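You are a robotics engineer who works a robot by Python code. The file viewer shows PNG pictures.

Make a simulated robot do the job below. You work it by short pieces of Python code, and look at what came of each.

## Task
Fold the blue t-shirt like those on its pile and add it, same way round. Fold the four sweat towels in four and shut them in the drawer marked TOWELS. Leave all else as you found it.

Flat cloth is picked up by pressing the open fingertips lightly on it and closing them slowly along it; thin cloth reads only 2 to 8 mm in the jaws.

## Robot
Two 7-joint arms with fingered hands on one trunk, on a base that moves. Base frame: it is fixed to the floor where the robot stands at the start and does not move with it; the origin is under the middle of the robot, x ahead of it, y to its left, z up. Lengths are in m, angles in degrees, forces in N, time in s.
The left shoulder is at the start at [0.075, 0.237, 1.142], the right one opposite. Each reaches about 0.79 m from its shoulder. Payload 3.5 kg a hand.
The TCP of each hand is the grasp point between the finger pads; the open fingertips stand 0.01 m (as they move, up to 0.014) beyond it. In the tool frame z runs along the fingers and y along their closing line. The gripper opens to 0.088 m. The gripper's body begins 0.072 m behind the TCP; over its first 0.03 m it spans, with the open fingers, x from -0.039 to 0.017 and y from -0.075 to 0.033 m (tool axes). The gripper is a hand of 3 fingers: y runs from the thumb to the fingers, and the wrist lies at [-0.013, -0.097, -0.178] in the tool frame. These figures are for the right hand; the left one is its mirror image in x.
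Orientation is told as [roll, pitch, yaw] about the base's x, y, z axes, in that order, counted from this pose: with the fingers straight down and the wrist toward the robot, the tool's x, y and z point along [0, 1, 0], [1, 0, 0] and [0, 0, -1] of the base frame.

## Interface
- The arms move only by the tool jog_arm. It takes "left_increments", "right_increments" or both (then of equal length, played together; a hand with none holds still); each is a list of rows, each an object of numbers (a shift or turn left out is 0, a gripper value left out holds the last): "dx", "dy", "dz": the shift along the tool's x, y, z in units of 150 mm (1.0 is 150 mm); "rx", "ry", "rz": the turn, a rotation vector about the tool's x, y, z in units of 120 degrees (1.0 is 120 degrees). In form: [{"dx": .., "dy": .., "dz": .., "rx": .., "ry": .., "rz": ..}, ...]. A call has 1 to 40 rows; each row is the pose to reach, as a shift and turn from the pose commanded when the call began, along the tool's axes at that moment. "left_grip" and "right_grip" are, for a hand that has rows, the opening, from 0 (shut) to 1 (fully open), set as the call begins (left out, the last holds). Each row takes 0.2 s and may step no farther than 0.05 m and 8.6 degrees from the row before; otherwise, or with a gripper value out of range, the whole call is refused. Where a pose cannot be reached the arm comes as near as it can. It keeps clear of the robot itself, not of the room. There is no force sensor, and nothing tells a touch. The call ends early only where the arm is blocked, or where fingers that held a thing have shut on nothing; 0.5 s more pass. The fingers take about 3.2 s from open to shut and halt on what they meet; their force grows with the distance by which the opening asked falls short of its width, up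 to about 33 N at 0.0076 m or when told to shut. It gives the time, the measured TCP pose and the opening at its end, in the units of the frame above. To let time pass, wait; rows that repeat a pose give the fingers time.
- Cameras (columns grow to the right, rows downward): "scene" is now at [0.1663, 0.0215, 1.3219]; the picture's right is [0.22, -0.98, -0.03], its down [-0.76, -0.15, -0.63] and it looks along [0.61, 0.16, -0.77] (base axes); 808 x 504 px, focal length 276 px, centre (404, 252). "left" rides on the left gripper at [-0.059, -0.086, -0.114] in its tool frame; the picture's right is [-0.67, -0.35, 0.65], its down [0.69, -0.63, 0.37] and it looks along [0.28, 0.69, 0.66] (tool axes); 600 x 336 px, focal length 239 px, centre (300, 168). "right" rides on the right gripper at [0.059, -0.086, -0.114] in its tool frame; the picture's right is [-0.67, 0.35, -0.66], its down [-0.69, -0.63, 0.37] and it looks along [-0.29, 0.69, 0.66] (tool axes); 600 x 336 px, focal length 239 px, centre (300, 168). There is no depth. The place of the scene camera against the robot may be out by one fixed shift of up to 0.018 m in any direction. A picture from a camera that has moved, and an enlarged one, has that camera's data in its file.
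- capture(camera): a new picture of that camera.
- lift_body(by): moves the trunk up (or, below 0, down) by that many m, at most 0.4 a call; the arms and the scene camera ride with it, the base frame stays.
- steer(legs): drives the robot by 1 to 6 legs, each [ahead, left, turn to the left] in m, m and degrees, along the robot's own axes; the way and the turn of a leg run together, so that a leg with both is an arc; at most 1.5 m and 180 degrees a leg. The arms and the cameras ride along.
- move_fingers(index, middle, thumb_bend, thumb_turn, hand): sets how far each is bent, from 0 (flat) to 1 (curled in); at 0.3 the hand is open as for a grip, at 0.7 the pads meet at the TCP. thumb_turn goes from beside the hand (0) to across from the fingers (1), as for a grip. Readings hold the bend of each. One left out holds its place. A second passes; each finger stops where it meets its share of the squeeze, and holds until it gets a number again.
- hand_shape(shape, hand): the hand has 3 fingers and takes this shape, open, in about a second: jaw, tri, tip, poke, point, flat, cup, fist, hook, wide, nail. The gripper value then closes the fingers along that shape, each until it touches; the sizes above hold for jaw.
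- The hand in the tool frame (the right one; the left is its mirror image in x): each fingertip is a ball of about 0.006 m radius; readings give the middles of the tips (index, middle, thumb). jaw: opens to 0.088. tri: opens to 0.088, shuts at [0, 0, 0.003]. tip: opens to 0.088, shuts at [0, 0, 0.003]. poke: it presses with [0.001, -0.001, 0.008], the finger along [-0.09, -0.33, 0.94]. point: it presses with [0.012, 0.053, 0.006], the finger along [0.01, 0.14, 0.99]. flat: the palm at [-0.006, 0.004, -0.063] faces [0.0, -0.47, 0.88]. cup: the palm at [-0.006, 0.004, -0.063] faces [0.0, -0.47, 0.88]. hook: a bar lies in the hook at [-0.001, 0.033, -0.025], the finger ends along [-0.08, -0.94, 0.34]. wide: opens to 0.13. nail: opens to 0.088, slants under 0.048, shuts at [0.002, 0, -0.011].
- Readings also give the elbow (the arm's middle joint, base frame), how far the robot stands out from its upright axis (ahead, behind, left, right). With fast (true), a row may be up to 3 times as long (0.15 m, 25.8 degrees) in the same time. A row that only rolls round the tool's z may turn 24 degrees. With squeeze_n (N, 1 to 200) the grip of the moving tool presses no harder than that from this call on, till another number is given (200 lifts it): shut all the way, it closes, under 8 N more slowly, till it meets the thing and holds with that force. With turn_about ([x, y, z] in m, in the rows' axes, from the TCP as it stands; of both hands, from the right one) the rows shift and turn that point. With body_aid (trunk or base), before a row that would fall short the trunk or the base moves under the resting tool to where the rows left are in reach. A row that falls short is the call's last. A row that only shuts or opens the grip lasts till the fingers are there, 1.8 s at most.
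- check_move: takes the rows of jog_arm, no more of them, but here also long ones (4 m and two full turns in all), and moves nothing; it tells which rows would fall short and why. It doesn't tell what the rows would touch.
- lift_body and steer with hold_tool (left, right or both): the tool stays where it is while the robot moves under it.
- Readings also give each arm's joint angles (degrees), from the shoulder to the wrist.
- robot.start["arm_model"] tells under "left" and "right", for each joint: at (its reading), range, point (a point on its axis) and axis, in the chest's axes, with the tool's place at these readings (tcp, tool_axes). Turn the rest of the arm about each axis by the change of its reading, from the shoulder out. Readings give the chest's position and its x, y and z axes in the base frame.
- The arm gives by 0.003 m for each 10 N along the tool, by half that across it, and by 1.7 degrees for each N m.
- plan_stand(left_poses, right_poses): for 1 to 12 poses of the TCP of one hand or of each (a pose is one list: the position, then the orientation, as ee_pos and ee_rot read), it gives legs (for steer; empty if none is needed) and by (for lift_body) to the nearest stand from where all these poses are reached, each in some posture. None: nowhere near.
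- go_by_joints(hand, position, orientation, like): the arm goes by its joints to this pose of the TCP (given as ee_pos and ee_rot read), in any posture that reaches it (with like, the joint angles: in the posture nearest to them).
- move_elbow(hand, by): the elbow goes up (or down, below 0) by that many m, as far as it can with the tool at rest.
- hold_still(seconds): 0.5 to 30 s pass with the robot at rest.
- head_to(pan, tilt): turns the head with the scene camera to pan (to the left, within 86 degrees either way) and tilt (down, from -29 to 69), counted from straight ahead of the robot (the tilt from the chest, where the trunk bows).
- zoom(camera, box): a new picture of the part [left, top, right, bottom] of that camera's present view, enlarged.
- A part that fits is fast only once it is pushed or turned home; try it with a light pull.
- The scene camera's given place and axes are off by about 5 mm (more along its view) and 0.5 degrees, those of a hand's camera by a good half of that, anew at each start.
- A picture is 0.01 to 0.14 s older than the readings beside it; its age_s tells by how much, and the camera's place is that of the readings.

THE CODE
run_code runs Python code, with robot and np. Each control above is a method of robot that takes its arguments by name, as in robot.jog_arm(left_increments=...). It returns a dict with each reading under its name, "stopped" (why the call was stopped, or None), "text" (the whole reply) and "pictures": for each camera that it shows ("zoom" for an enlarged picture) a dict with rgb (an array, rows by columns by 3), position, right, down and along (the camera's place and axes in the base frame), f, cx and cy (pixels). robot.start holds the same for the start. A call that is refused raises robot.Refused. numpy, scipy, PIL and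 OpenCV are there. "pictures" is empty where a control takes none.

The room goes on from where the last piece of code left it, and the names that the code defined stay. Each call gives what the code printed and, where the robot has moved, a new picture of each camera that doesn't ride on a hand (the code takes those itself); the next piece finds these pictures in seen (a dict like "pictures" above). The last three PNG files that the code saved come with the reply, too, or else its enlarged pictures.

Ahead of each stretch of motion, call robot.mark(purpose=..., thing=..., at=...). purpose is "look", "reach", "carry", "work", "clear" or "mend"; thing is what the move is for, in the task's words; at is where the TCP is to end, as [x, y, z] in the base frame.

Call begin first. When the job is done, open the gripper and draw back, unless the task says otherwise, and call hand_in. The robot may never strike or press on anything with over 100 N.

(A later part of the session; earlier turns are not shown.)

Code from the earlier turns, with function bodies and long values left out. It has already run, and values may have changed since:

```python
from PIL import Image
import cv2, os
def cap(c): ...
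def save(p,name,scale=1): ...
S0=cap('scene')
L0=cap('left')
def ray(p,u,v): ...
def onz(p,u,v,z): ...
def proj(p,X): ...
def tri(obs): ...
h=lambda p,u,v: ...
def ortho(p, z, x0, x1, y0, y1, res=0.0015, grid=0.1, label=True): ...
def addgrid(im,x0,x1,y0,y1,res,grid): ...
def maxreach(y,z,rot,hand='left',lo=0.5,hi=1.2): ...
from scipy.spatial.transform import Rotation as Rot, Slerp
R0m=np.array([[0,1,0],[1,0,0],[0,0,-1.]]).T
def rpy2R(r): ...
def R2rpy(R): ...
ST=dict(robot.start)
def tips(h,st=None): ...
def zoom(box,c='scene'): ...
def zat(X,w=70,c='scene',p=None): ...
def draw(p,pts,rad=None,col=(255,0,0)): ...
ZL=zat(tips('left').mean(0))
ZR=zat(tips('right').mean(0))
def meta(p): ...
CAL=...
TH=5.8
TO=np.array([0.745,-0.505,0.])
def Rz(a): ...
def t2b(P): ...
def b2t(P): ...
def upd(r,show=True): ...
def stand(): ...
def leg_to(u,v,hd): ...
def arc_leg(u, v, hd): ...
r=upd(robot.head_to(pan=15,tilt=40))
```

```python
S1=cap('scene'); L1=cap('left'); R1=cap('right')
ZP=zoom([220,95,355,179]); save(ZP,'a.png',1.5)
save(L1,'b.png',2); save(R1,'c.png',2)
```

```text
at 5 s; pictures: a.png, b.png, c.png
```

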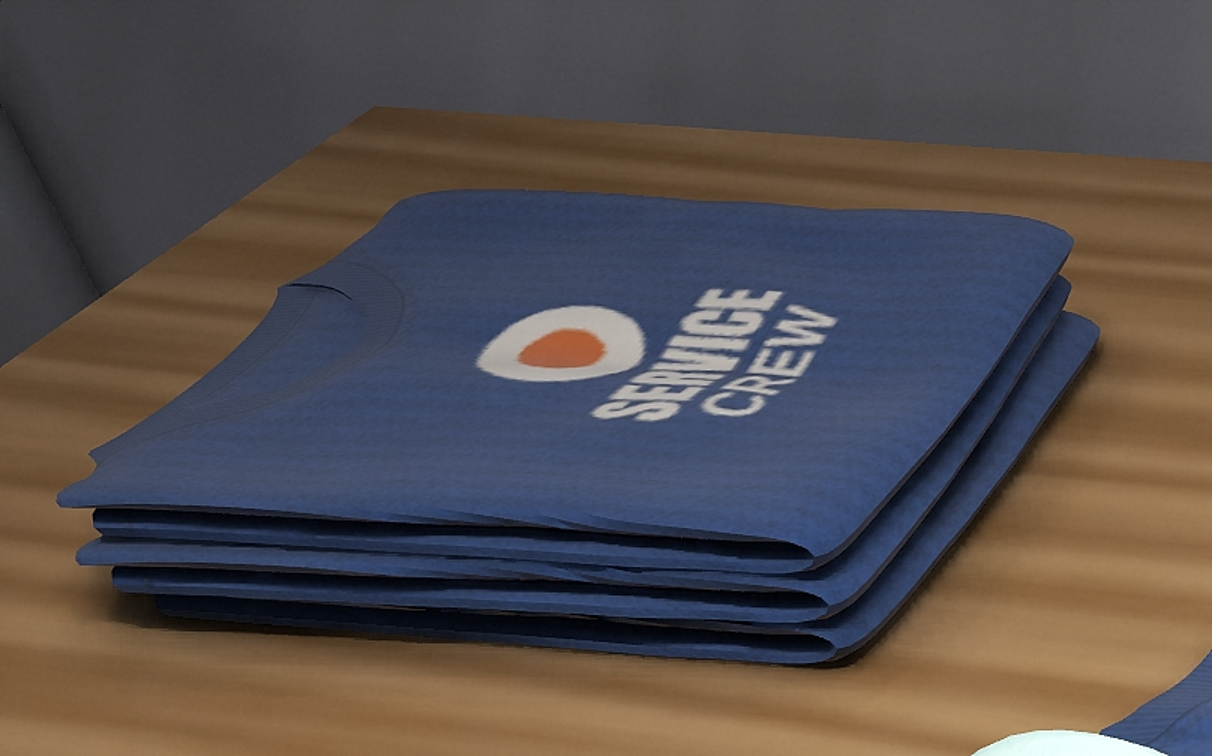

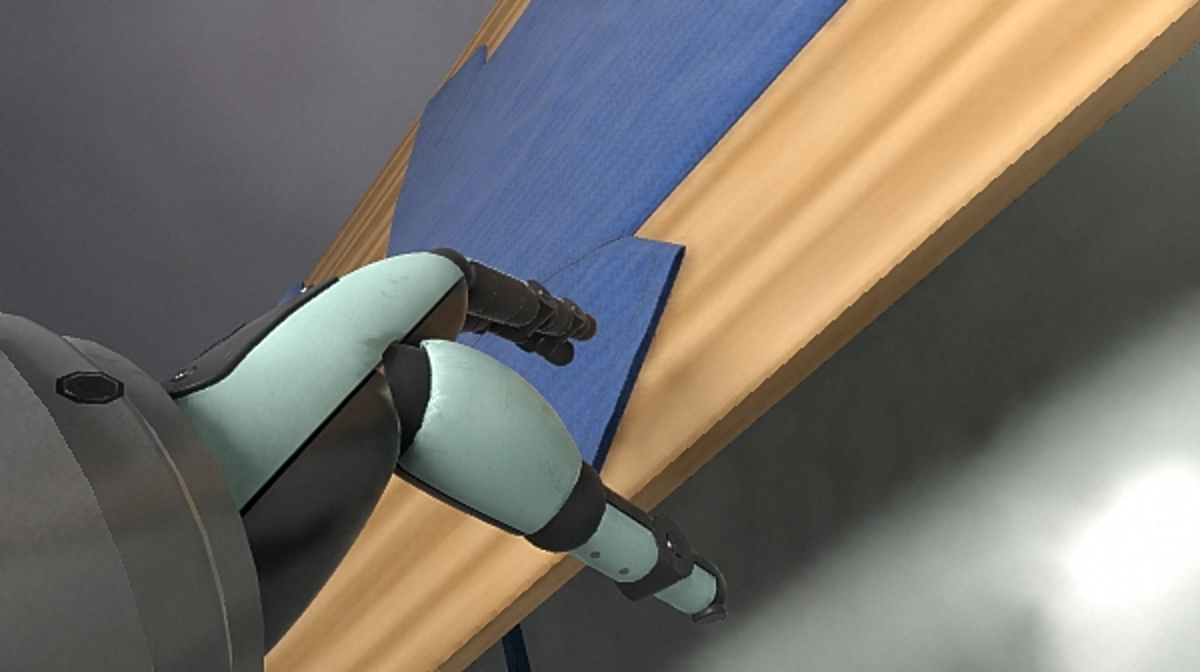

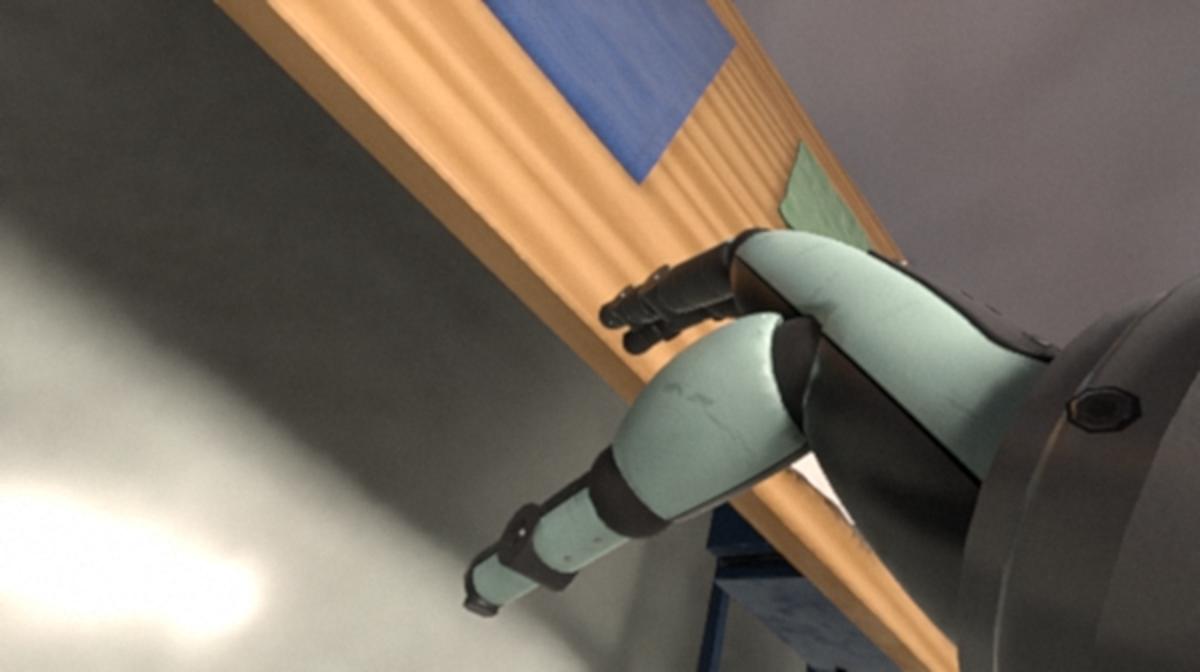

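```python
def zcrop(c,u,v,half=12):
    # zoomed crop around pixel u,v ; returns picture + crop
    W,H=(808,504) if c=='scene' else (600,336)
    w=W/12; hh=H/12
    uu=np.clip(u,w,W-w); vv=np.clip(v,hh,H-hh)
    z=zoom([uu-w,vv-hh,uu+w,vv+hh],c)
    base=cap(c); k=z['f']/base['f']
    zu=(u-base['cx'])*k+z['cx']; zv=(v-base['cy'])*k+z['cy']
    n=int(half*6)
    x0=int(zu-n); y0=int(zv-n)
    pad=cv2.copyMakeBorder(z['rgb'],n*2,n*2,n*2,n*2,cv2.BORDER_CONSTANT)
    cr=pad[y0+2*n:y0+4*n,x0+2*n:x0+4*n]
    cr=cv2.resize(cr,None,fx=2,fy=2,interpolation=cv2.INTER_CUBIC)
    q=meta(z); q['f']=z['f']*2; q['cx']=(z['cx']-x0)*2; q['cy']=(z['cy']-y0)*2; q['rgb']=cr
    return q
def mosaic(ps,cols=5):
    h,w=ps[0]['rgb'].shape[:2]
    rows=(len(ps)+cols-1)//cols
    M=np.zeros((rows*300,cols*300,3),np.uint8)
    for i,p in enumerate(ps):
        r,c=divmod(i,cols); M[r*300:r*300+h,c*300:c*300+w]=p['rgb']
        cv2.putText(M,str(i),(c*300+3,r*300+14),0,0.5,(255,255,0),1)
    return M
Z=[zcrop('scene',588,248),zcrop('scene',565,146),zcrop('scene',420,237),zcrop('scene',416,227),zcrop('scene',635,202),
   zcrop('right',320,91),zcrop('right',368,22),zcrop('left',342,123),zcrop('left',317,118),zcrop('right',390,104),
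   zcrop('scene',424,120),zcrop('scene',453,130),zcrop('scene',621,153),zcrop('scene',376,266),zcrop('scene',628,309),
   zcrop('left',214,50),zcrop('left',242,23),zcrop('right',401,70),zcrop('scene',646,368),zcrop('scene',357,251)]
save(mosaic(Z),'a.png')
```

```text
at 5 s; pictures: a.png
```

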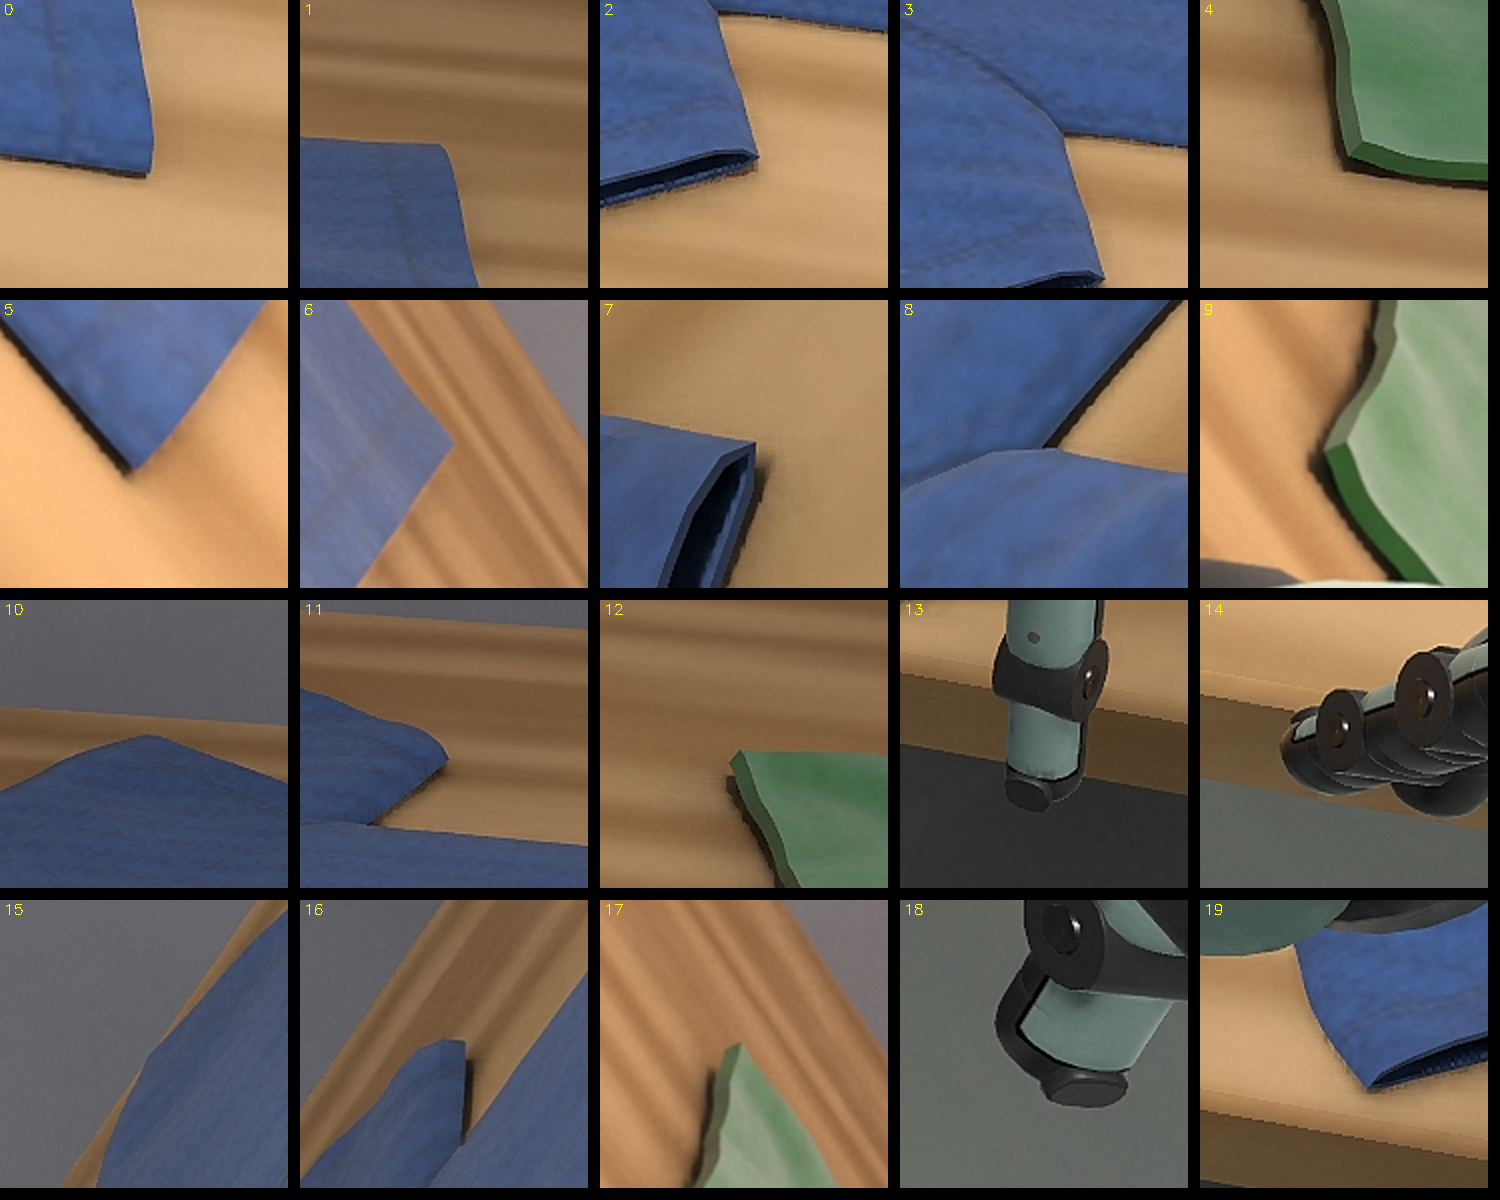

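```python
from scipy.optimize import least_squares
def zp(i,x,y,cam): return (cam,meta(Z[i]),x%300,y%300)
PTS=[ ([zp(0,150,173,'s'),zp(5,133,468,'r')],0.003),
 ([zp(1,445,146,'s'),zp(6,455,442,'r')],0.003),
 ([zp(2,758,156,'s'),zp(7,755,443,'l')],0.003),
 ([zp(3,1063,133,'s'),zp(8,1052,447,'l')],0.003),
 ([zp(4,1360,142,'s'),zp(9,1345,441,'r')],0.005),
 ([zp(11,448,758,'s'),zp(16,465,1042,'l')],0.003),
 ([zp(12,739,751,'s'),zp(17,740,1043,'r')],0.005)]
# start-stand matches (coarser)
def sp(cam,p,u,v): return (cam,meta(p),u/2,v/2)
PTS[4][0].extend([sp('s',S0,753,286),sp('l',L0,421,212)])
PTS[6][0].extend([sp('s',S0,787,215),sp('l',L0,404,147)])
PTS[1][0].extend([sp('s',S0,708,212),sp('l',L0,351,224)])
CAL+=[(meta(Z[13]),tips('left')[2],(1045-900,772-600)),(meta(Z[14]),tips('right')[0],(1318-1200,762-600)),(meta(Z[18]),tips('right')[2],(1065-900,1030-900))]
def corr(p,x):
    A=np.stack([p['right'],p['down'],p['along']],1)
    q=dict(p); q['position']=p['position']+A@x[:3]
    B=A@Rot.from_rotvec(np.radians(x[3:6])).as_matrix()
    q['right'],q['down'],q['along']=B.T
    return q
def res(x):
    c={'s':x[0:6],'l':x[6:12],'r':x[12:18]}; zt=x[18]; P=x[19:].reshape(-1,3); out=[]
    for (obs,dz),X in zip(PTS,P):
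        for cam,p,u,v in obs:
            e=(proj(corr(p,c[cam]),X)-[u,v])/p['f']; s=0.0015 if p['f']>500 else 0.004
            out+=list(e/s)
        out.append((X[2]-zt-dz)/0.0015)
    for p,X,uv in CAL: out+=list((proj(corr(p,c['s']),X)-uv)/p['f']/0.004)
    out+=list(x[0:3]/0.011)+list(x[3:6]/0.4)+list(x[6:9]/0.002)+list(x[9:12]/0.25)+list(x[12:15]/0.002)+list(x[15:18]/0.25)
    return np.array(out)
x0=np.r_[np.zeros(18),0.83,np.concatenate([onz(o[0][1],o[0][2],o[0][3],0.83) for o,_ in PTS])]
so=least_squares(res,x0); x=so.x
cov=np.linalg.inv(so.jac.T@so.jac)
print(x[:6],x[6:12],x[12:18],x[18],np.sqrt(cov[18,18])); print(np.round(so.fun,1)); print(b2t(x[19:].reshape(-1,3)))
```

```text
[-0.0025 -0.0079  0.0007 -0.1409 -0.3057 -0.2795] [-0.0004 -0.0014 -0.0003  0.2648  0.0678  0.0045] [ 0.0021  0.0004  0.0003 -0.1139  0.0385  0.0226] 0.823684693265931 0.0022478405649257764
[-0.5  0.5  0.4 -0.1 -0.2 -0.1  0.1 -0.1  0.1  0.2 -0.2  0.  -0.2  0.2  0.1 -0.   0.   0.   0.  -0.2  0.6 -0.2 -0.2 -0.2  0.  -0.4 -0.   0.3  0.3 -1.1  0.7
  1.3  0.3 -0.4  0.2 -0.1 -0.3 -0.3  0.2 -0.2 -0.2 -0.2 -0.4  0.8  0.2 -0.4  0.   0.2  0.7  0.2 -0.7 -0.1 -0.1  0.9  1.   0.3 -1.1  0.6 -0.9 -0.7 -0.1 -0.2
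 -0.7  0.1 -0.4 -0.8 -0.7 -0.2 -0.7 -0.1  1.1  0.3  0.   1.   0.2  0.1 -0.5  0.2  0.1]
[[0.1514 0.9596 0.8264]
 [0.649  0.9606 0.8271]
 [0.1046 1.3517 0.8267]
 [0.1451 1.3703 0.8265]
 [0.3658 0.81   0.8291]
 [0.6948 1.3572 0.8263]
 [0.6278 0.7929 0.8287]]
at 5 s; pictures: none, as the robot has not moved
```

```python
CC={'scene':x[0:6].copy(),'left':x[6:12].copy(),'right':x[12:18].copy()}
ZT=0.824
def capc(c='scene'): return corr(cap(c),CC[c])
def zoomc(box,c='scene'): return corr(zoom(box,c),CC[c])
def tpic(p):
    q=dict(p); q['position']=b2t(p['position'])
    for k in('right','down','along'): q[k]=p[k]@Rz(TH)
    return q
def hires(u0,u1,v0,v1,z,c='scene',k=3):
    # stitched zoomed picture (table frame) covering the region
    p=capc(c); pt=tpic(p); H,W=p['rgb'].shape[:2]
    P=np.array([[a,b,z] for a in np.linspace(u0,u1,5) for b in np.linspace(v0,v1,5)])
    ok=(P-pt['position'])@pt['along']>0.03
    uv=proj(pt,P[ok]); lo=np.clip(uv.min(0)-3,0,[W,H]); hi=np.clip(uv.max(0)+3,0,[W,H])
    big=cv2.resize(p['rgb'],None,fx=k,fy=k,interpolation=cv2.INTER_CUBIC)
    tw=W//k; th=H//k
    xs=np.arange(int(lo[0]),hi[0],tw-4); ys=np.arange(int(lo[1]),hi[1],th-4)
    for X in xs:
        for Y in ys:
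            X=min(X,W-tw); Y=min(Y,H-th)
            zz=zoom([X,Y,X+tw,Y+th],c); s=p['f']*k/zz['f']
            M=np.array([[s,0,p['cx']*k-s*zz['cx']+(s-1)/2],[0,s,p['cy']*k-s*zz['cy']+(s-1)/2]])
            w=cv2.warpAffine(zz['rgb'],M,(W*k,H*k),flags=cv2.INTER_CUBIC)
            m=cv2.warpAffine(np.ones(zz['rgb'].shape[:2],np.uint8),M,(W*k,H*k),flags=cv2.INTER_NEAREST)
            m=cv2.erode(m,np.ones((5,5),np.uint8))>0
            big[m]=w[m]
    q=dict(pt); q['rgb']=big; q['f']=p['f']*k; q['cx']=p['cx']*k; q['cy']=p['cy']*k
    q['box']=(lo*k).astype(int).tolist()+(hi*k).astype(int).tolist()
    return q
def top(u0,u1,v0,v1,z=None,c='scene',res=None,grid=0.05,name='o.png',k=3,raw=None):
    z=ZT+0.003 if z is None else z
    q=hires(u0,u1,v0,v1,z,c,k)
    res=res or max((v1-v0)/1400,(u1-u0)/1000)
    save(ortho(q,z,u0,u1,v0,v1,res,grid),name)
    if raw:
        b=q['box']; save(q['rgb'][b[1]:b[3],b[0]:b[2]],raw)
    return q
Q1=top(-0.05,0.85,0.7,2.35,name='a.png')
```

```text
at 5 s; pictures: a.png
```

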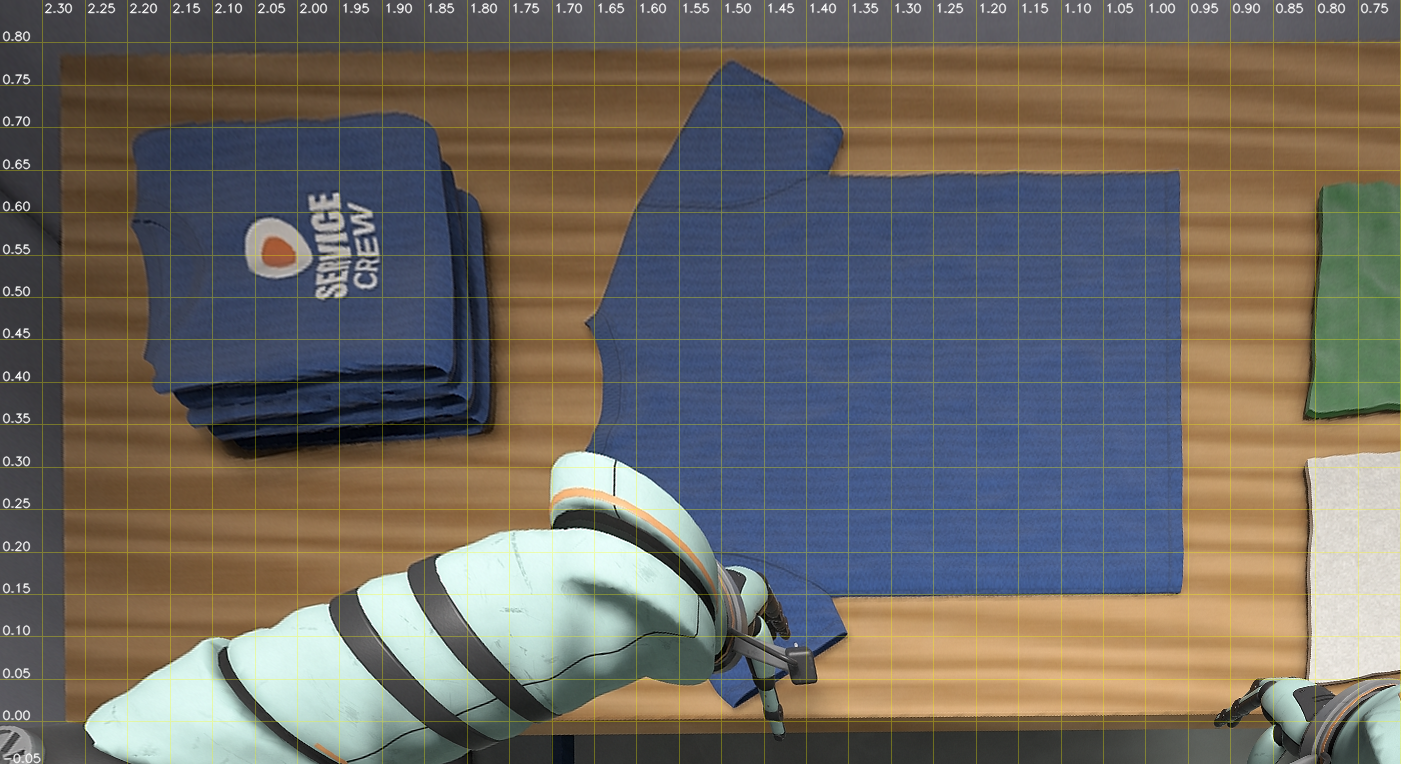

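```python
TO=t2b([0.014,0,0]); TH=6.2
import glob, json
print(sorted(glob.glob('pics/*'))[:6])
im=Image.open('pics/002_zoom.png'); print(im.info)
# first zoom: box [20,70,220,195]
k=808/200
Z0=dict(meta(S0)); Z0['f']=276*k; Z0['cx']=(404-20)*k; Z0['cy']=(252-70)*k
Z0c=corr(Z0,CC['scene']); ZPc=corr(meta(ZP),CC['scene'])
for nm,a,b in [('logo tip',(289,167),(475,364)),('orange',(329,158),(562,349)),('near shoulder',(82,227),(56,500)),('W',(458,137),(836,312)),('S',(329,181),(592,414))]:
    X,e=tri([(Z0c,*a),(ZPc,b[0]/1.5,b[1]/1.5)]); print(nm,b2t(X),e)
top(0.25,0.7,1.65,2.2,z=0.882,name='a.png',k=5,res=0.0006)
top(-0.05,0.85,0.85,1.75,name='b.png',res=0.001)
```

```text
['pics/000_left.json', 'pics/000_left.png', 'pics/000_right.json', 'pics/000_right.png', 'pics/000_scene.json', 'pics/000_scene.png']
{}
logo tip [0.4479 1.9784 0.8731] [0.0008, 0.0008]
orange [0.4653 1.9483 0.8742] [0.0003, 0.0003]
near shoulder [0.3267 2.0881 0.8695] [0.0, 0.0]
W [0.5232 1.855  0.8706] [0.0003, 0.0003]
S [0.42   1.9082 0.8729] [0.0002, 0.0002]
at 5 s; pictures: a.png, b.png
```

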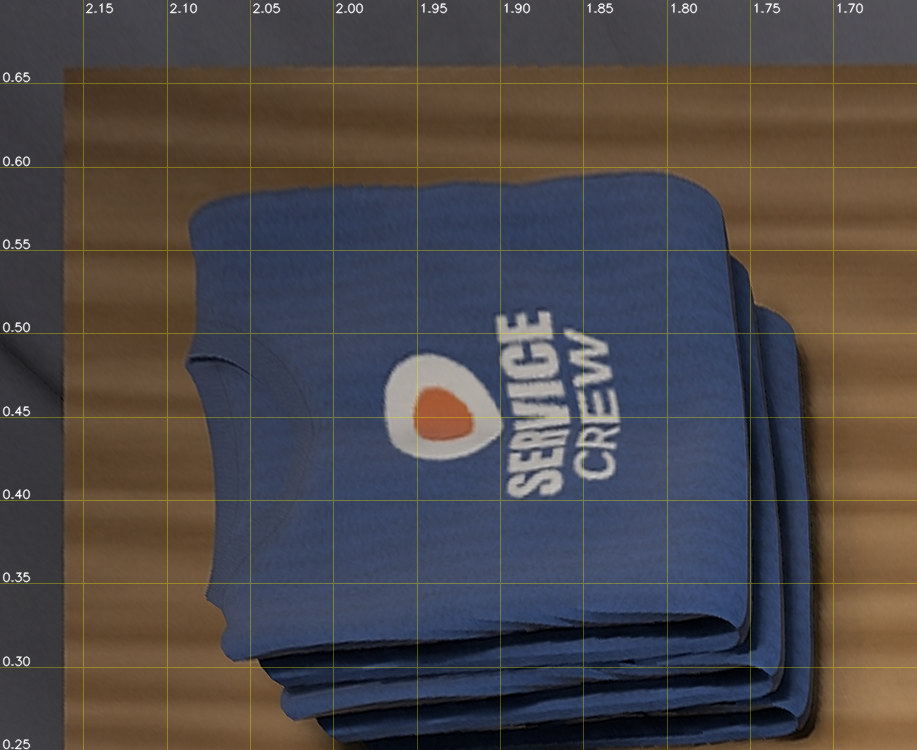

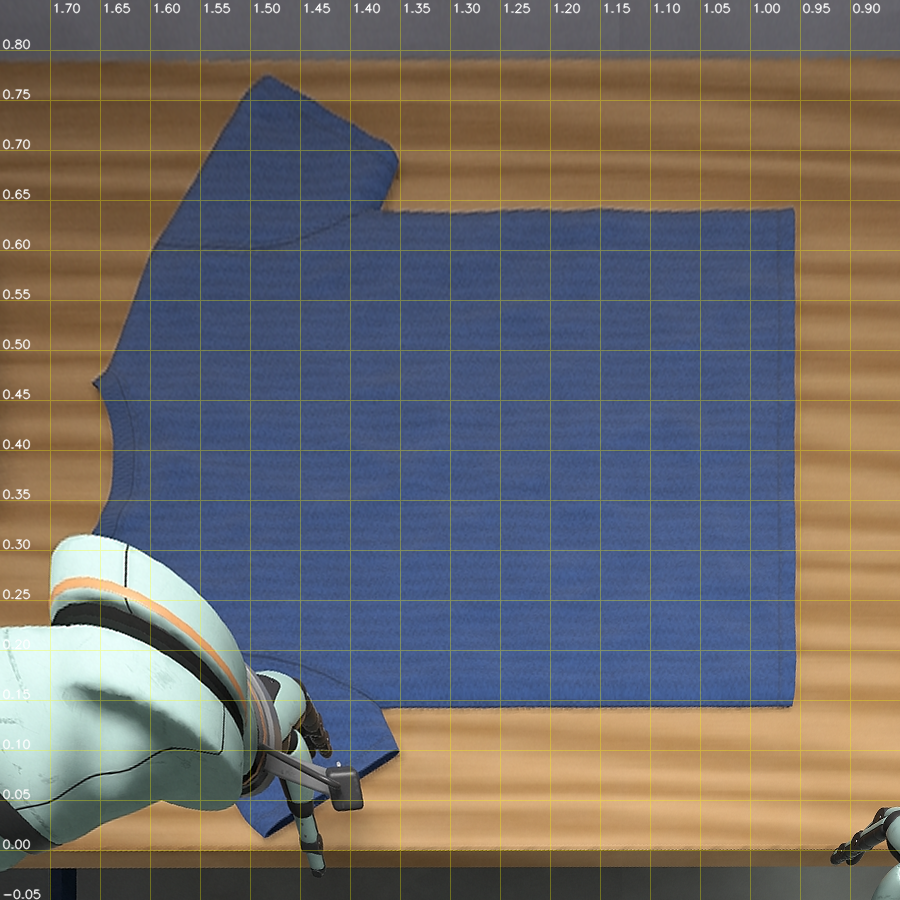

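```python
from scipy.interpolate import CubicSpline, PchipInterpolator
CMD={}
def sync(h=None):
    for k in ([h] if h else ['left','right']):
        CMD[k]=(np.array(ST[k+'_ee_pos'],float),rpy2R(ST[k+'_ee_rot']))
sync()
def tp(h):
    p=b2t(ST[h+'_ee_pos']); R=Rz(-TH)@rpy2R(ST[h+'_ee_rot']); return np.r_[p,R2rpy(R)]
def cp(h):
    p,R=CMD[h]; return np.r_[b2t(p),R2rpy(Rz(-TH)@R)]
def w2b(w):
    if len(w)==2: return t2b(w[0]),Rz(TH)@w[1]
    return t2b(w[:3]),Rz(TH)@rpy2R(w[3:6])
def row(h,p,R):
    p0,Rr=CMD[h]; d=Rr.T@(p-p0)/0.15; rv=np.degrees(Rot.from_matrix(Rr.T@R).as_rotvec())/120
    return dict(dx=float(d[0]),dy=float(d[1]),dz=float(d[2]),rx=float(rv[0]),ry=float(rv[1]),rz=float(rv[2]))
def plan(L=None,R=None,speed=0.2,rot=38,minrows=1,ease=True):
    W={h:[CMD[h]]+[w2b(w) for w in ws] for h,ws in (('left',L),('right',R)) if ws is not None}
    n=len(next(iter(W.values()))); assert all(len(w)==n for w in W.values())
    seg=np.zeros(n-1)
    for w in W.values():
        for i in range(n-1):
            a=np.degrees(Rot.from_matrix(w[i][1].T@w[i+1][1]).magnitude())
            seg[i]=max(seg[i],np.linalg.norm(w[i+1][0]-w[i][0])/speed,a/rot,1e-3)
    s=np.r_[0,np.cumsum(seg)]; ss=np.linspace(0,s[-1],400); D={}
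    for h,w in W.items():
        Pt=b2t(np.array([a for a,_ in w]))
        P=t2b(PchipInterpolator(s,Pt)(ss)); D[h]=(P,Slerp(s,Rot.from_matrix([b for _,b in w]))(ss))
    dt=np.full(399,1e-6)
    for P,Rr in D.values():
        dt=np.maximum(dt,np.linalg.norm(np.diff(P,axis=0),axis=1)/speed)
        dt=np.maximum(dt,np.degrees((Rr[:-1].inv()*Rr[1:]).magnitude())/rot)
    T=np.r_[0,np.cumsum(dt)]
    N=max(minrows,int(np.ceil(T[-1]/0.2+(1.2 if ease else 0))))
    wgt=np.ones(N)
    if ease and N>=3: wgt[0]=0.5; wgt[-1]=0.35
    tt=np.cumsum(wgt)/wgt.sum()*T[-1]
    sq=np.clip(np.interp(tt,T,ss),0,s[-1]); out={}
    for h,w in W.items():
        Pt=b2t(np.array([a for a,_ in w]))
        P=t2b(PchipInterpolator(s,Pt)(sq)); Rr=Slerp(s,Rot.from_matrix([b for _,b in w]))(sq).as_matrix()
        out[h]=list(zip(P,Rr))
    return out
def check(L=None,R=None,**kw):
    pl=plan(L,R,**kw); a={h+'_increments':[row(h,*q) for q in v] for h,v in pl.items()}
    n=len(next(iter(pl.values())))
    if n>40:
        idx=np.unique(np.linspace(0,n-1,40).round().astype(int)); a={k:[v[i] for i in idx] for k,v in a.items()}
    r=robot.check_move(**a); t=[l for l in r['text'].split('\n') if 'fingertips at' not in l]
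    print(n,'rows:',' | '.join(t)[:900]); return 'every row is in reach' in r['text']
def status():
    for h in('left','right'):
        print(h,'at',tp(h).round(4),'err mm',((tp(h)-cp(h))[:3]*1000).round(1),'w',ST[h+'_grip_width'],'elbow',b2t(ST[h+'_elbow']).round(3),ST[h+'_joint angles'])
    print('t',ST['time_s'],'stand',stand(),'chest',b2t(ST['chest position']),ST['trunk travel left (down, up)'])
TIPLOG=[]
def run(pl,lg=None,rg=None,quiet=False,**kw):
    n=len(next(iter(pl.values())))
    for i0 in range(0,n,40):
        a={h+'_increments':[row(h,*q) for q in v[i0:i0+40]] for h,v in pl.items()}
        if lg is not None: a['left_grip']=float(lg)
        if rg is not None: a['right_grip']=float(rg)
        r=upd(robot.jog_arm(**a,**kw))
        for h,v in pl.items(): CMD[h]=v[min(i0+39,n-1)]
        for h in pl: TIPLOG.append((h,ST[h+'_grip_width'],ST[h+'_fingertips'],ST[h+'_bend']))
        if r.get('stopped') or 'short' in r['text']:
            print(r['text']); sync(); break
    if not quiet: status()
    return r
def move(L=None,R=None,lg=None,rg=None,speed=0.2,rot=38,minrows=1,hold=0,ease=True,quiet=False,**kw):
    pl=plan(L,R,speed,rot,minrows,ease)
    for h in pl: pl[h]+= [pl[h][-1]]*hold
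    return run(pl,lg,rg,quiet,**kw)
def mark(purpose,thing,at): robot.mark(purpose=purpose,thing=thing,at=[float(a) for a in t2b(at[:3])])
status()
s=stand()
for z in (0.82,0.95,0.7):
  for d in (0.3,0.26,0.23,0.2,0.17,0.14):
    # fingers pointing to the robot's right, across the body
    w=[s[0]+d,s[1],z,-50,0,-20]
    r=robot.check_move(left_increments=[row('left',*w2b([s[0]+0.4,s[1]+0.05,z,-50,0,-20])),row('left',*w2b(w))])
    print(z,d,r['text'].split('\n')[0][:200])
```

```text
left at [-0.0208  1.4035  0.9056  0.      0.2    -0.5   ] err mm [0. 0. 0.] w 0.0877 elbow [-0.26   1.668  1.097] [67.2, 63.0, -60.4, 116.1, 71.9, -89.2, 97.3]
right at [-0.0983  0.9483  0.8877  0.1     0.1    -0.6   ] err mm [0. 0. 0.] w 0.0877 elbow [-0.364  0.706  1.111] [47.4, 81.4, -49.7, 131.0, -158.6, 78.4, -131.9]
t 5.1 stand [-0.5543  1.2246 -0.6   ] chest [-0.5319  1.2219  1.1382] [-0.216, 0.239]
0.82 0.3 every row is in reach
0.82 0.26 every row is in reach
0.82 0.23 every row is in reach
0.82 0.2 every row is in reach
0.82 0.17 every row is in reach
0.82 0.14 left hand would fall short: row 2 (row 2: the arm would meet the robot's body; short by 0.031 m and 0.0 degrees; the last pose is in reach with the trunk moved by 0.05 m; with body_aid the robot looks
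0.95 0.3 left hand would fall short: row 2 (row 2: joint 4 at its end (1 is at the shoulder); short by 0.035 m and 0.0 degrees; the last pose is in reach with the trunk moved by 0.05 m; with body_aid the robot
0.95 0.26 left hand would fall short: row 2 (row 2: joint 4 at its end (1 is at the shoulder); short by 0.079 m and 0.0 degrees; the last pose is in reach with the trunk moved by 0.1 m; with body_aid the robot 
0.95 0.23 left hand would fall short: row 2 (row 2: joint 4 at its end (1 is at the shoulder); short by 0.108 m and 0.0 degrees; the last pose is in reach with the trunk moved by 0.1 m; with body_aid the robot 
0.95 0.2 left hand would fall short: row 2 (row 2: joint 4 at its end (1 is at the shoulder); short by 0.139 m and 0.0 degrees; the last pose is in reach with the trunk moved by 0.1 m; with body_aid the robot 
0.95 0.17 left hand would fall short: row 2 (row 2: joint 4 at its end (1 is at the shoulder); short by 0.169 m and 0.0 degrees; the last pose is in reach with the trunk moved by 0.15 m; with body_aid the robot
0.95 0.14 left hand would fall short: row 2 (row 2: joint 4 at its end (1 is at the shoulder); short by 0.197 m and 0.0 degrees; the last pose is in reach with the trunk moved by 0.15 m; with body_aid the robot
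0.7 0.3 every row is in reach
0.7 0.26 every row is in reach
0.7 0.23 every row is in reach
0.7 0.2 left hand would fall short: row 2 (row 2: the arm would meet the robot's body; short by 0.021 m and 0.0 degrees; the last pose is in reach with the trunk moved by -0.05 m; with body_aid the robot look
0.7 0.17 left hand would fall short: row 2 (row 2: the arm would meet the robot's body; short by 0.052 m and 0.0 degrees; the last pose is in reach with the trunk moved by -0.05 m; with body_aid the robot look
0.7 0.14 left hand would fall short: row 2 (row 2: the arm would meet the robot's body; short by 0.083 m and 0.0 degrees; the last pose is in reach with the trunk moved by -0.05 m; with body_aid the robot look
at 5 s; pictures: scene
```

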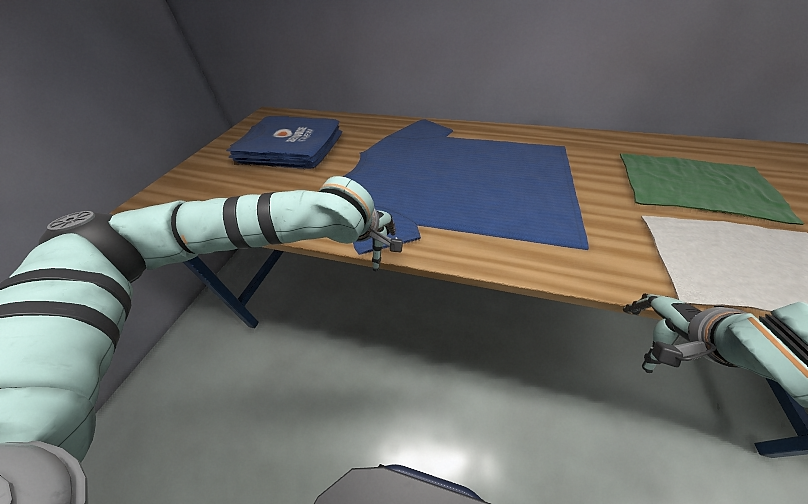

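```python
def probe(z,ang=0,hand='left'):
    s=stand()
    Rr=Rz(s[2]+ang)@Rot.from_euler('y',35,degrees=True).as_matrix()@rpy2R([0,0,-75 if hand=='left' else 75])
    dirv=Rz(s[2]+ang)@np.array([1,0,0.])
    base=np.array([s[0],s[1],z])
    out=None
    for d in np.arange(0.3,0.02,-0.02):
        r=robot.check_move(**{hand+'_increments':[row(hand,*w2b((base+dirv*0.33,Rr))),row(hand,*w2b((base+dirv*d,Rr)))]})
        if 'every row' not in r['text']:
            return round(d,3),r['text'].split('\n')[0][28:130]
for z in (0.7,0.75,0.79,0.82,0.86,0.9): print(z,probe(z))
for a in (30,60,90): print(a,probe(0.81,a))
```

```text
0.7 (np.float64(0.16), "row 2 (row 2: the arm would meet the robot's body; short by 0.023 m and 0.0 degrees; the last pose is ")
0.75 (np.float64(0.12), "row 2 (row 2: the arm would meet the robot's body; short by 0.012 m and 0.0 degrees; the last pose is ")
0.79 (np.float64(0.04), "row 2 (row 2: the arm would meet the robot's body; short by 0.018 m and 0.0 degrees; no clear posture ")
0.82 (np.float64(0.1), "row 2 (row 2: the arm would meet the robot's body; short by 0.007 m and 0.0 degrees; the last pose is ")
0.86 (np.float64(0.1), 'row 2 (row 2: joint 4, 6 at its end (1 is at the shoulder); short by 0.013 m and 0.0 degrees; the last')
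0.9 (np.float64(0.14), 'row 2 (row 2: joint 4 at its end (1 is at the shoulder); short by 0.018 m and 0.0 degrees; the last po')
30 (np.float64(0.2), 'row 2 (row 2: joint 4 at its end (1 is at the shoulder); short by 0.029 m and 0.0 degrees; the last po')
60 (np.float64(0.28), 'row 2 (row 2: joint 4 at its end (1 is at the shoulder); short by 0.008 m and 0.0 degrees; another pos')
90 (np.float64(0.3), 'row 1, 2 (row 1: joint 4 at its end (1 is at the shoulder); short by 0.404 m and 27.0 degrees; another')
at 5 s; pictures: scene
```

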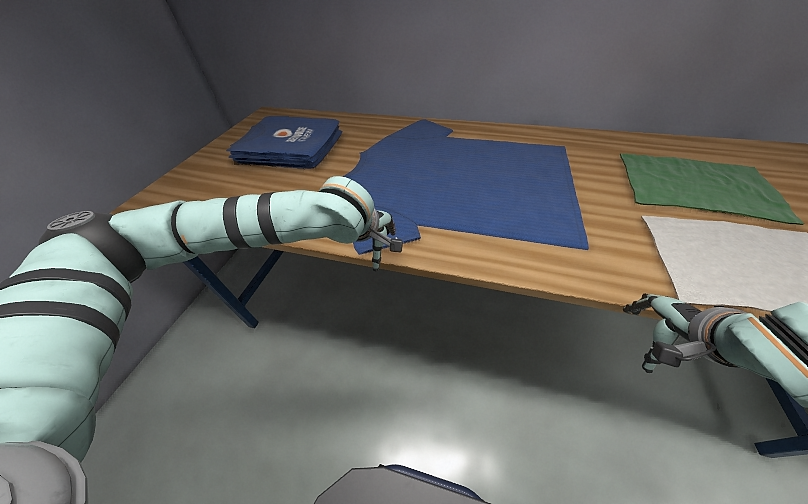

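```python
gL=[0.038,1.480,ZT+0.026,0,0,-10]; gR=[0.160,0.987,ZT+0.026,0,0,0]
Lw=[[0.025,1.465,0.885,0,0,-8],gL]; Rw=[[0.11,0.98,0.885,0,0,0],gR]
if check(Lw,Rw):
    mark('reach','blue t-shirt',gL)
    move(Lw,Rw,lg=0.68,rg=0.68)
    print(ST['left_fingertips'],ST['right_fingertips'],ST['left_bend'])
    L=capc('left'); R=capc('right')
    save(L,'a.png',2); save(R,'b.png',2)
    Q=top(-0.05,0.35,0.85,1.75,name='c.png')
```

```text
9 rows: every row is in reach
left at [  0.037    1.4806   0.8512  -0.1     -0.3    -10.    ] err mm [-1.   0.6  1.2] w 0.0614 elbow [-0.285  1.685  1.077] [59.1, 65.3, -57.7, 97.4, 68.9, -61.5, 60.6]
right at [ 0.1594  0.9873  0.8517  0.      0.1    -0.1   ] err mm [-0.6  0.3  1.7] w 0.0614 elbow [-0.204  0.87   1.084] [77.4, 42.2, -68.7, 55.3, -134.3, 56.9, -157.7]
t 8.1 stand [-0.5543  1.2246 -0.6   ] chest [-0.5308  1.2227  1.1379] [-0.216, 0.239]
[[-0.0045, 0.0361, 0.0043], [0.009, 0.0368, 0.0029], [0.0003, -0.0372, 0.0029]] [[0.0056, 0.0348, 0.004], [-0.0096, 0.036, 0.0032], [0.0003, -0.0366, 0.0026]] [0.43, 0.43, 0.42, 0.99]
at 8 s; pictures: scene, a.png, b.png, c.png
```

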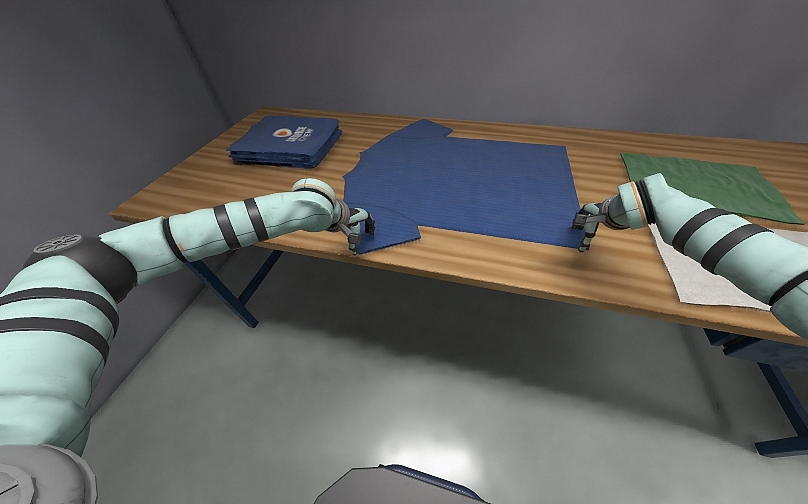

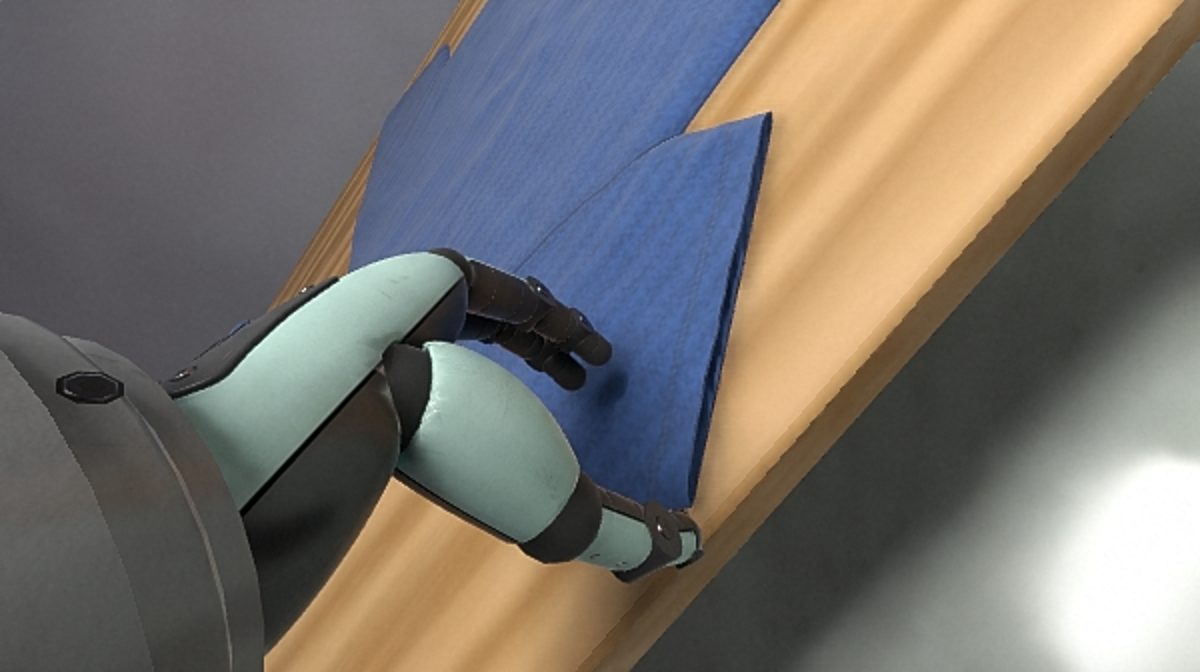

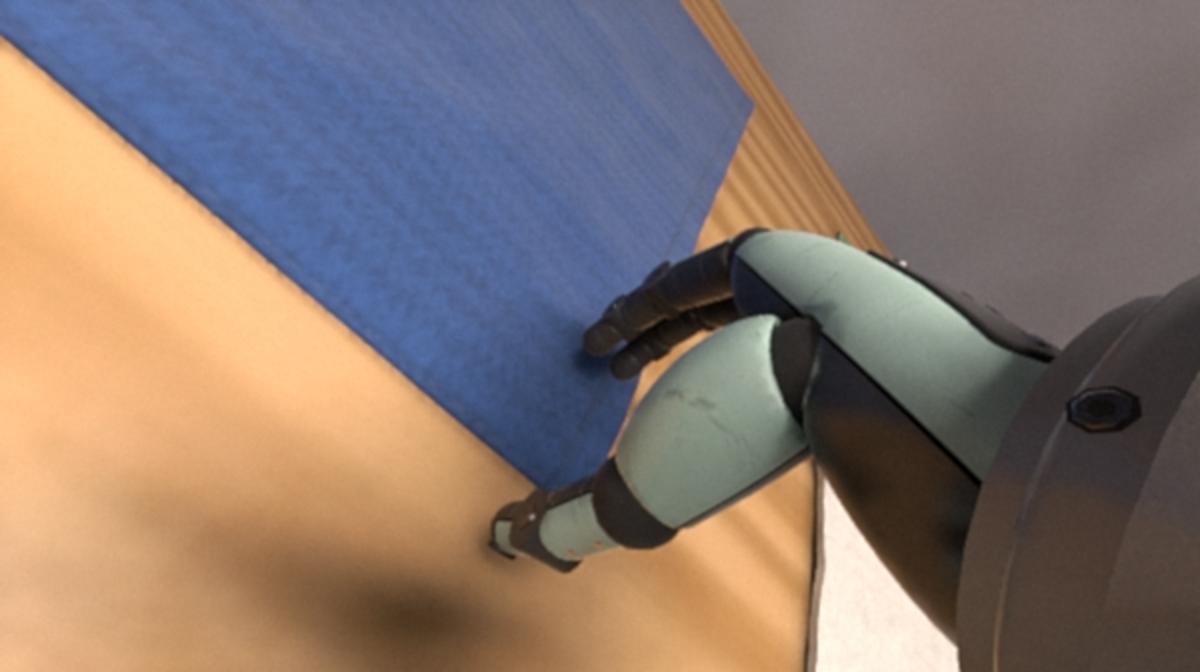

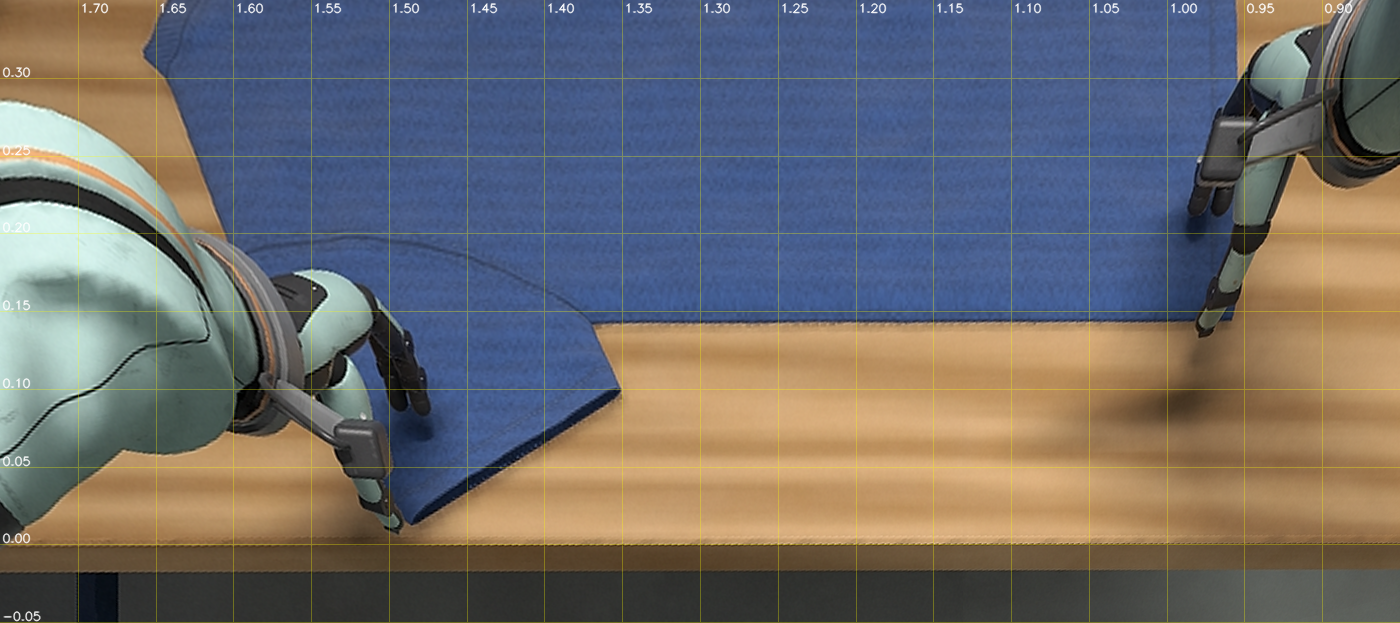

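```python
gL[2]=gR[2]=0.8315; gL[0]=0.040
move([gL],[gR],speed=0.05)
print(ST['left_fingertips'],ST['right_fingertips'],ST['left_bend'])
print(b2t(tips('left')),b2t(tips('right')))
def hz(h,w=75):
    return zat(np.array(ST[h+'_ee_pos']),w,h)
def views(hs=('left','right'),name='a.png'):
    rows=[]
    for h in hs:
        rows.append(np.hstack([cv2.resize(hz(h,90)['rgb'],(750,420)),cv2.resize(zat(np.array(ST[h+'_ee_pos']),68)['rgb'],(673,420))]))
    save(np.vstack(rows),name)
views()
```

```text
left at [  0.0391   1.4803   0.8324  -0.1     -0.2    -10.    ] err mm [-0.9  0.3  0.9] w 0.0614 elbow [-0.283  1.681  1.066] [57.7, 63.5, -58.2, 95.3, 66.5, -59.5, 59.9]
right at [ 0.1589  0.9878  0.8331  0.      0.1    -0.1   ] err mm [-1.1  0.8  1.6] w 0.0614 elbow [-0.205  0.875  1.074] [76.0, 40.7, -68.9, 53.4, -134.6, 54.7, -157.2]
t 9.3 stand [-0.5543  1.2246 -0.6   ] chest [-0.5307  1.2227  1.1379] [-0.216, 0.239]
[[-0.0045, 0.0361, 0.0043], [0.009, 0.0368, 0.0029], [0.0003, -0.0372, 0.0029]] [[0.0056, 0.0348, 0.004], [-0.0096, 0.036, 0.0032], [0.0003, -0.0366, 0.0026]] [0.43, 0.43, 0.42, 0.99]
[[0.0739 1.4696 0.8282]
 [0.0769 1.4828 0.8296]
 [0.0025 1.4871 0.8294]] [[0.1937 0.9933 0.829 ]
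 [0.1949 0.9781 0.8298]
 [0.1223 0.9882 0.8306]]
at 9 s; pictures: scene, a.png
```

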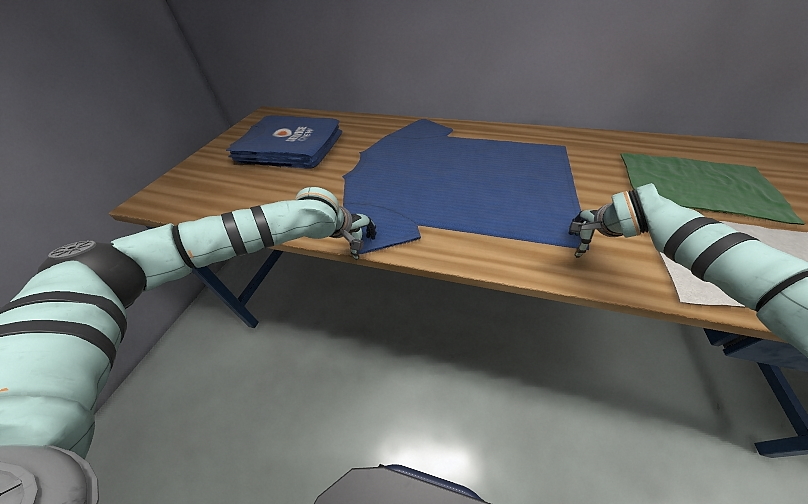

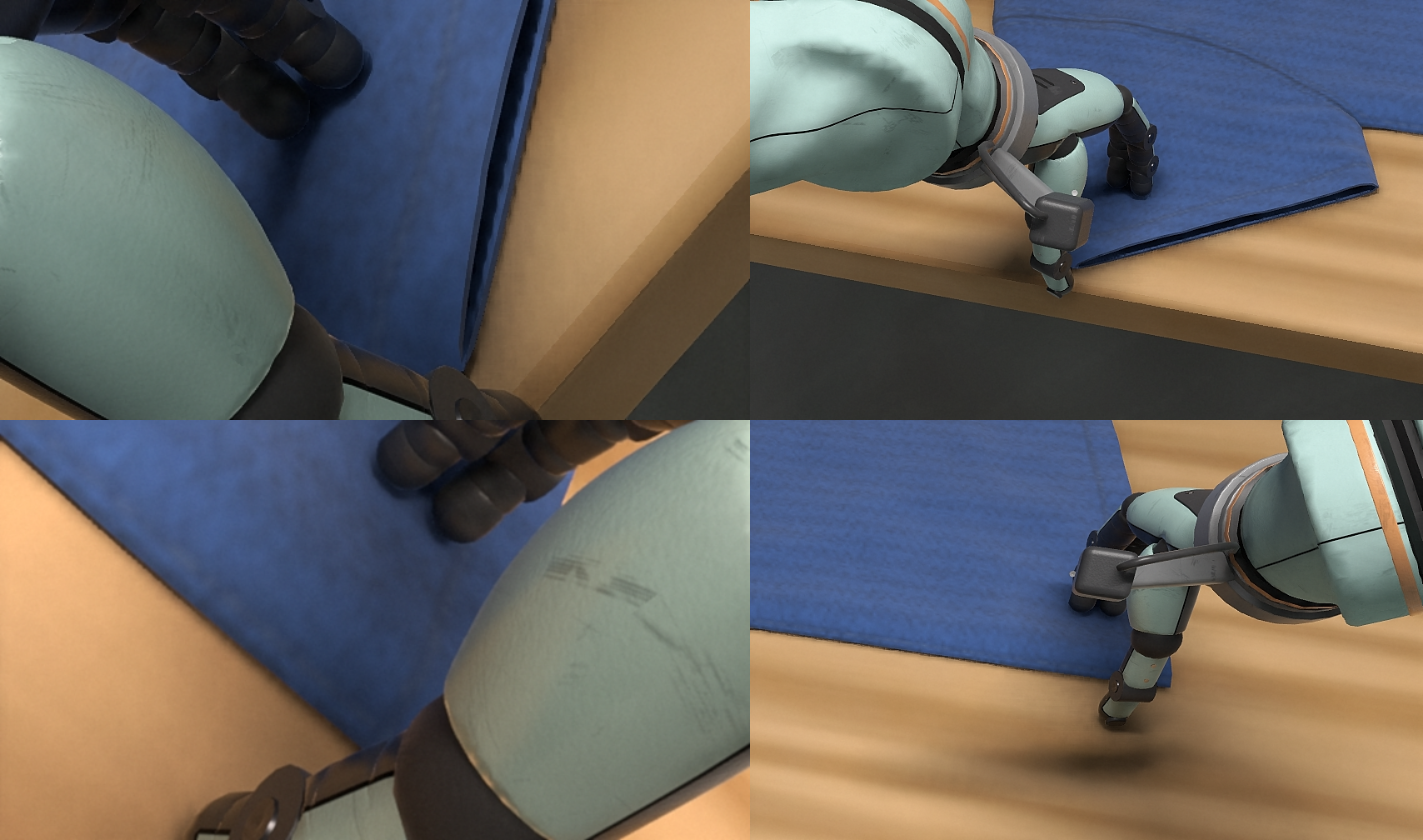

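```python
gL[2]=0.8295; gR[2]=0.8285
move([gL],[gR],speed=0.05)
print(ST['left_fingertips'],ST['right_fingertips'],ST['left_bend'])
print(b2t(tips('left')),b2t(tips('right')))
views()
```

```text
left at [  0.039    1.4804   0.8312  -0.2     -0.3    -10.    ] err mm [-1.   0.4  1.7] w 0.0614 elbow [-0.283  1.681  1.065] [57.5, 63.3, -58.2, 95.1, 66.3, -59.3, 59.8]
right at [ 0.1594  0.9878  0.8317 -0.     -0.1    -0.1   ] err mm [-0.6  0.8  3.2] w 0.0614 elbow [-0.205  0.876  1.073] [75.9, 40.4, -68.8, 52.8, -134.5, 54.3, -157.2]
t 9.9 stand [-0.5543  1.2246 -0.6   ] chest [-0.5313  1.2228  1.138 ] [-0.216, 0.239]
[[-0.0045, 0.0361, 0.0043], [0.009, 0.0368, 0.0029], [0.0003, -0.0372, 0.0029]] [[0.0046, 0.0364, 0.0039], [-0.0096, 0.036, 0.0032], [0.0003, -0.0366, 0.0026]] [0.43, 0.43, 0.42, 0.99]
[[0.0738 1.4697 0.8271]
 [0.0768 1.4829 0.8285]
 [0.0024 1.4872 0.8281]] [[0.1958 0.9924 0.8279]
 [0.1954 0.9782 0.8286]
 [0.1228 0.9882 0.829 ]]
at 10 s; pictures: scene, a.png
```

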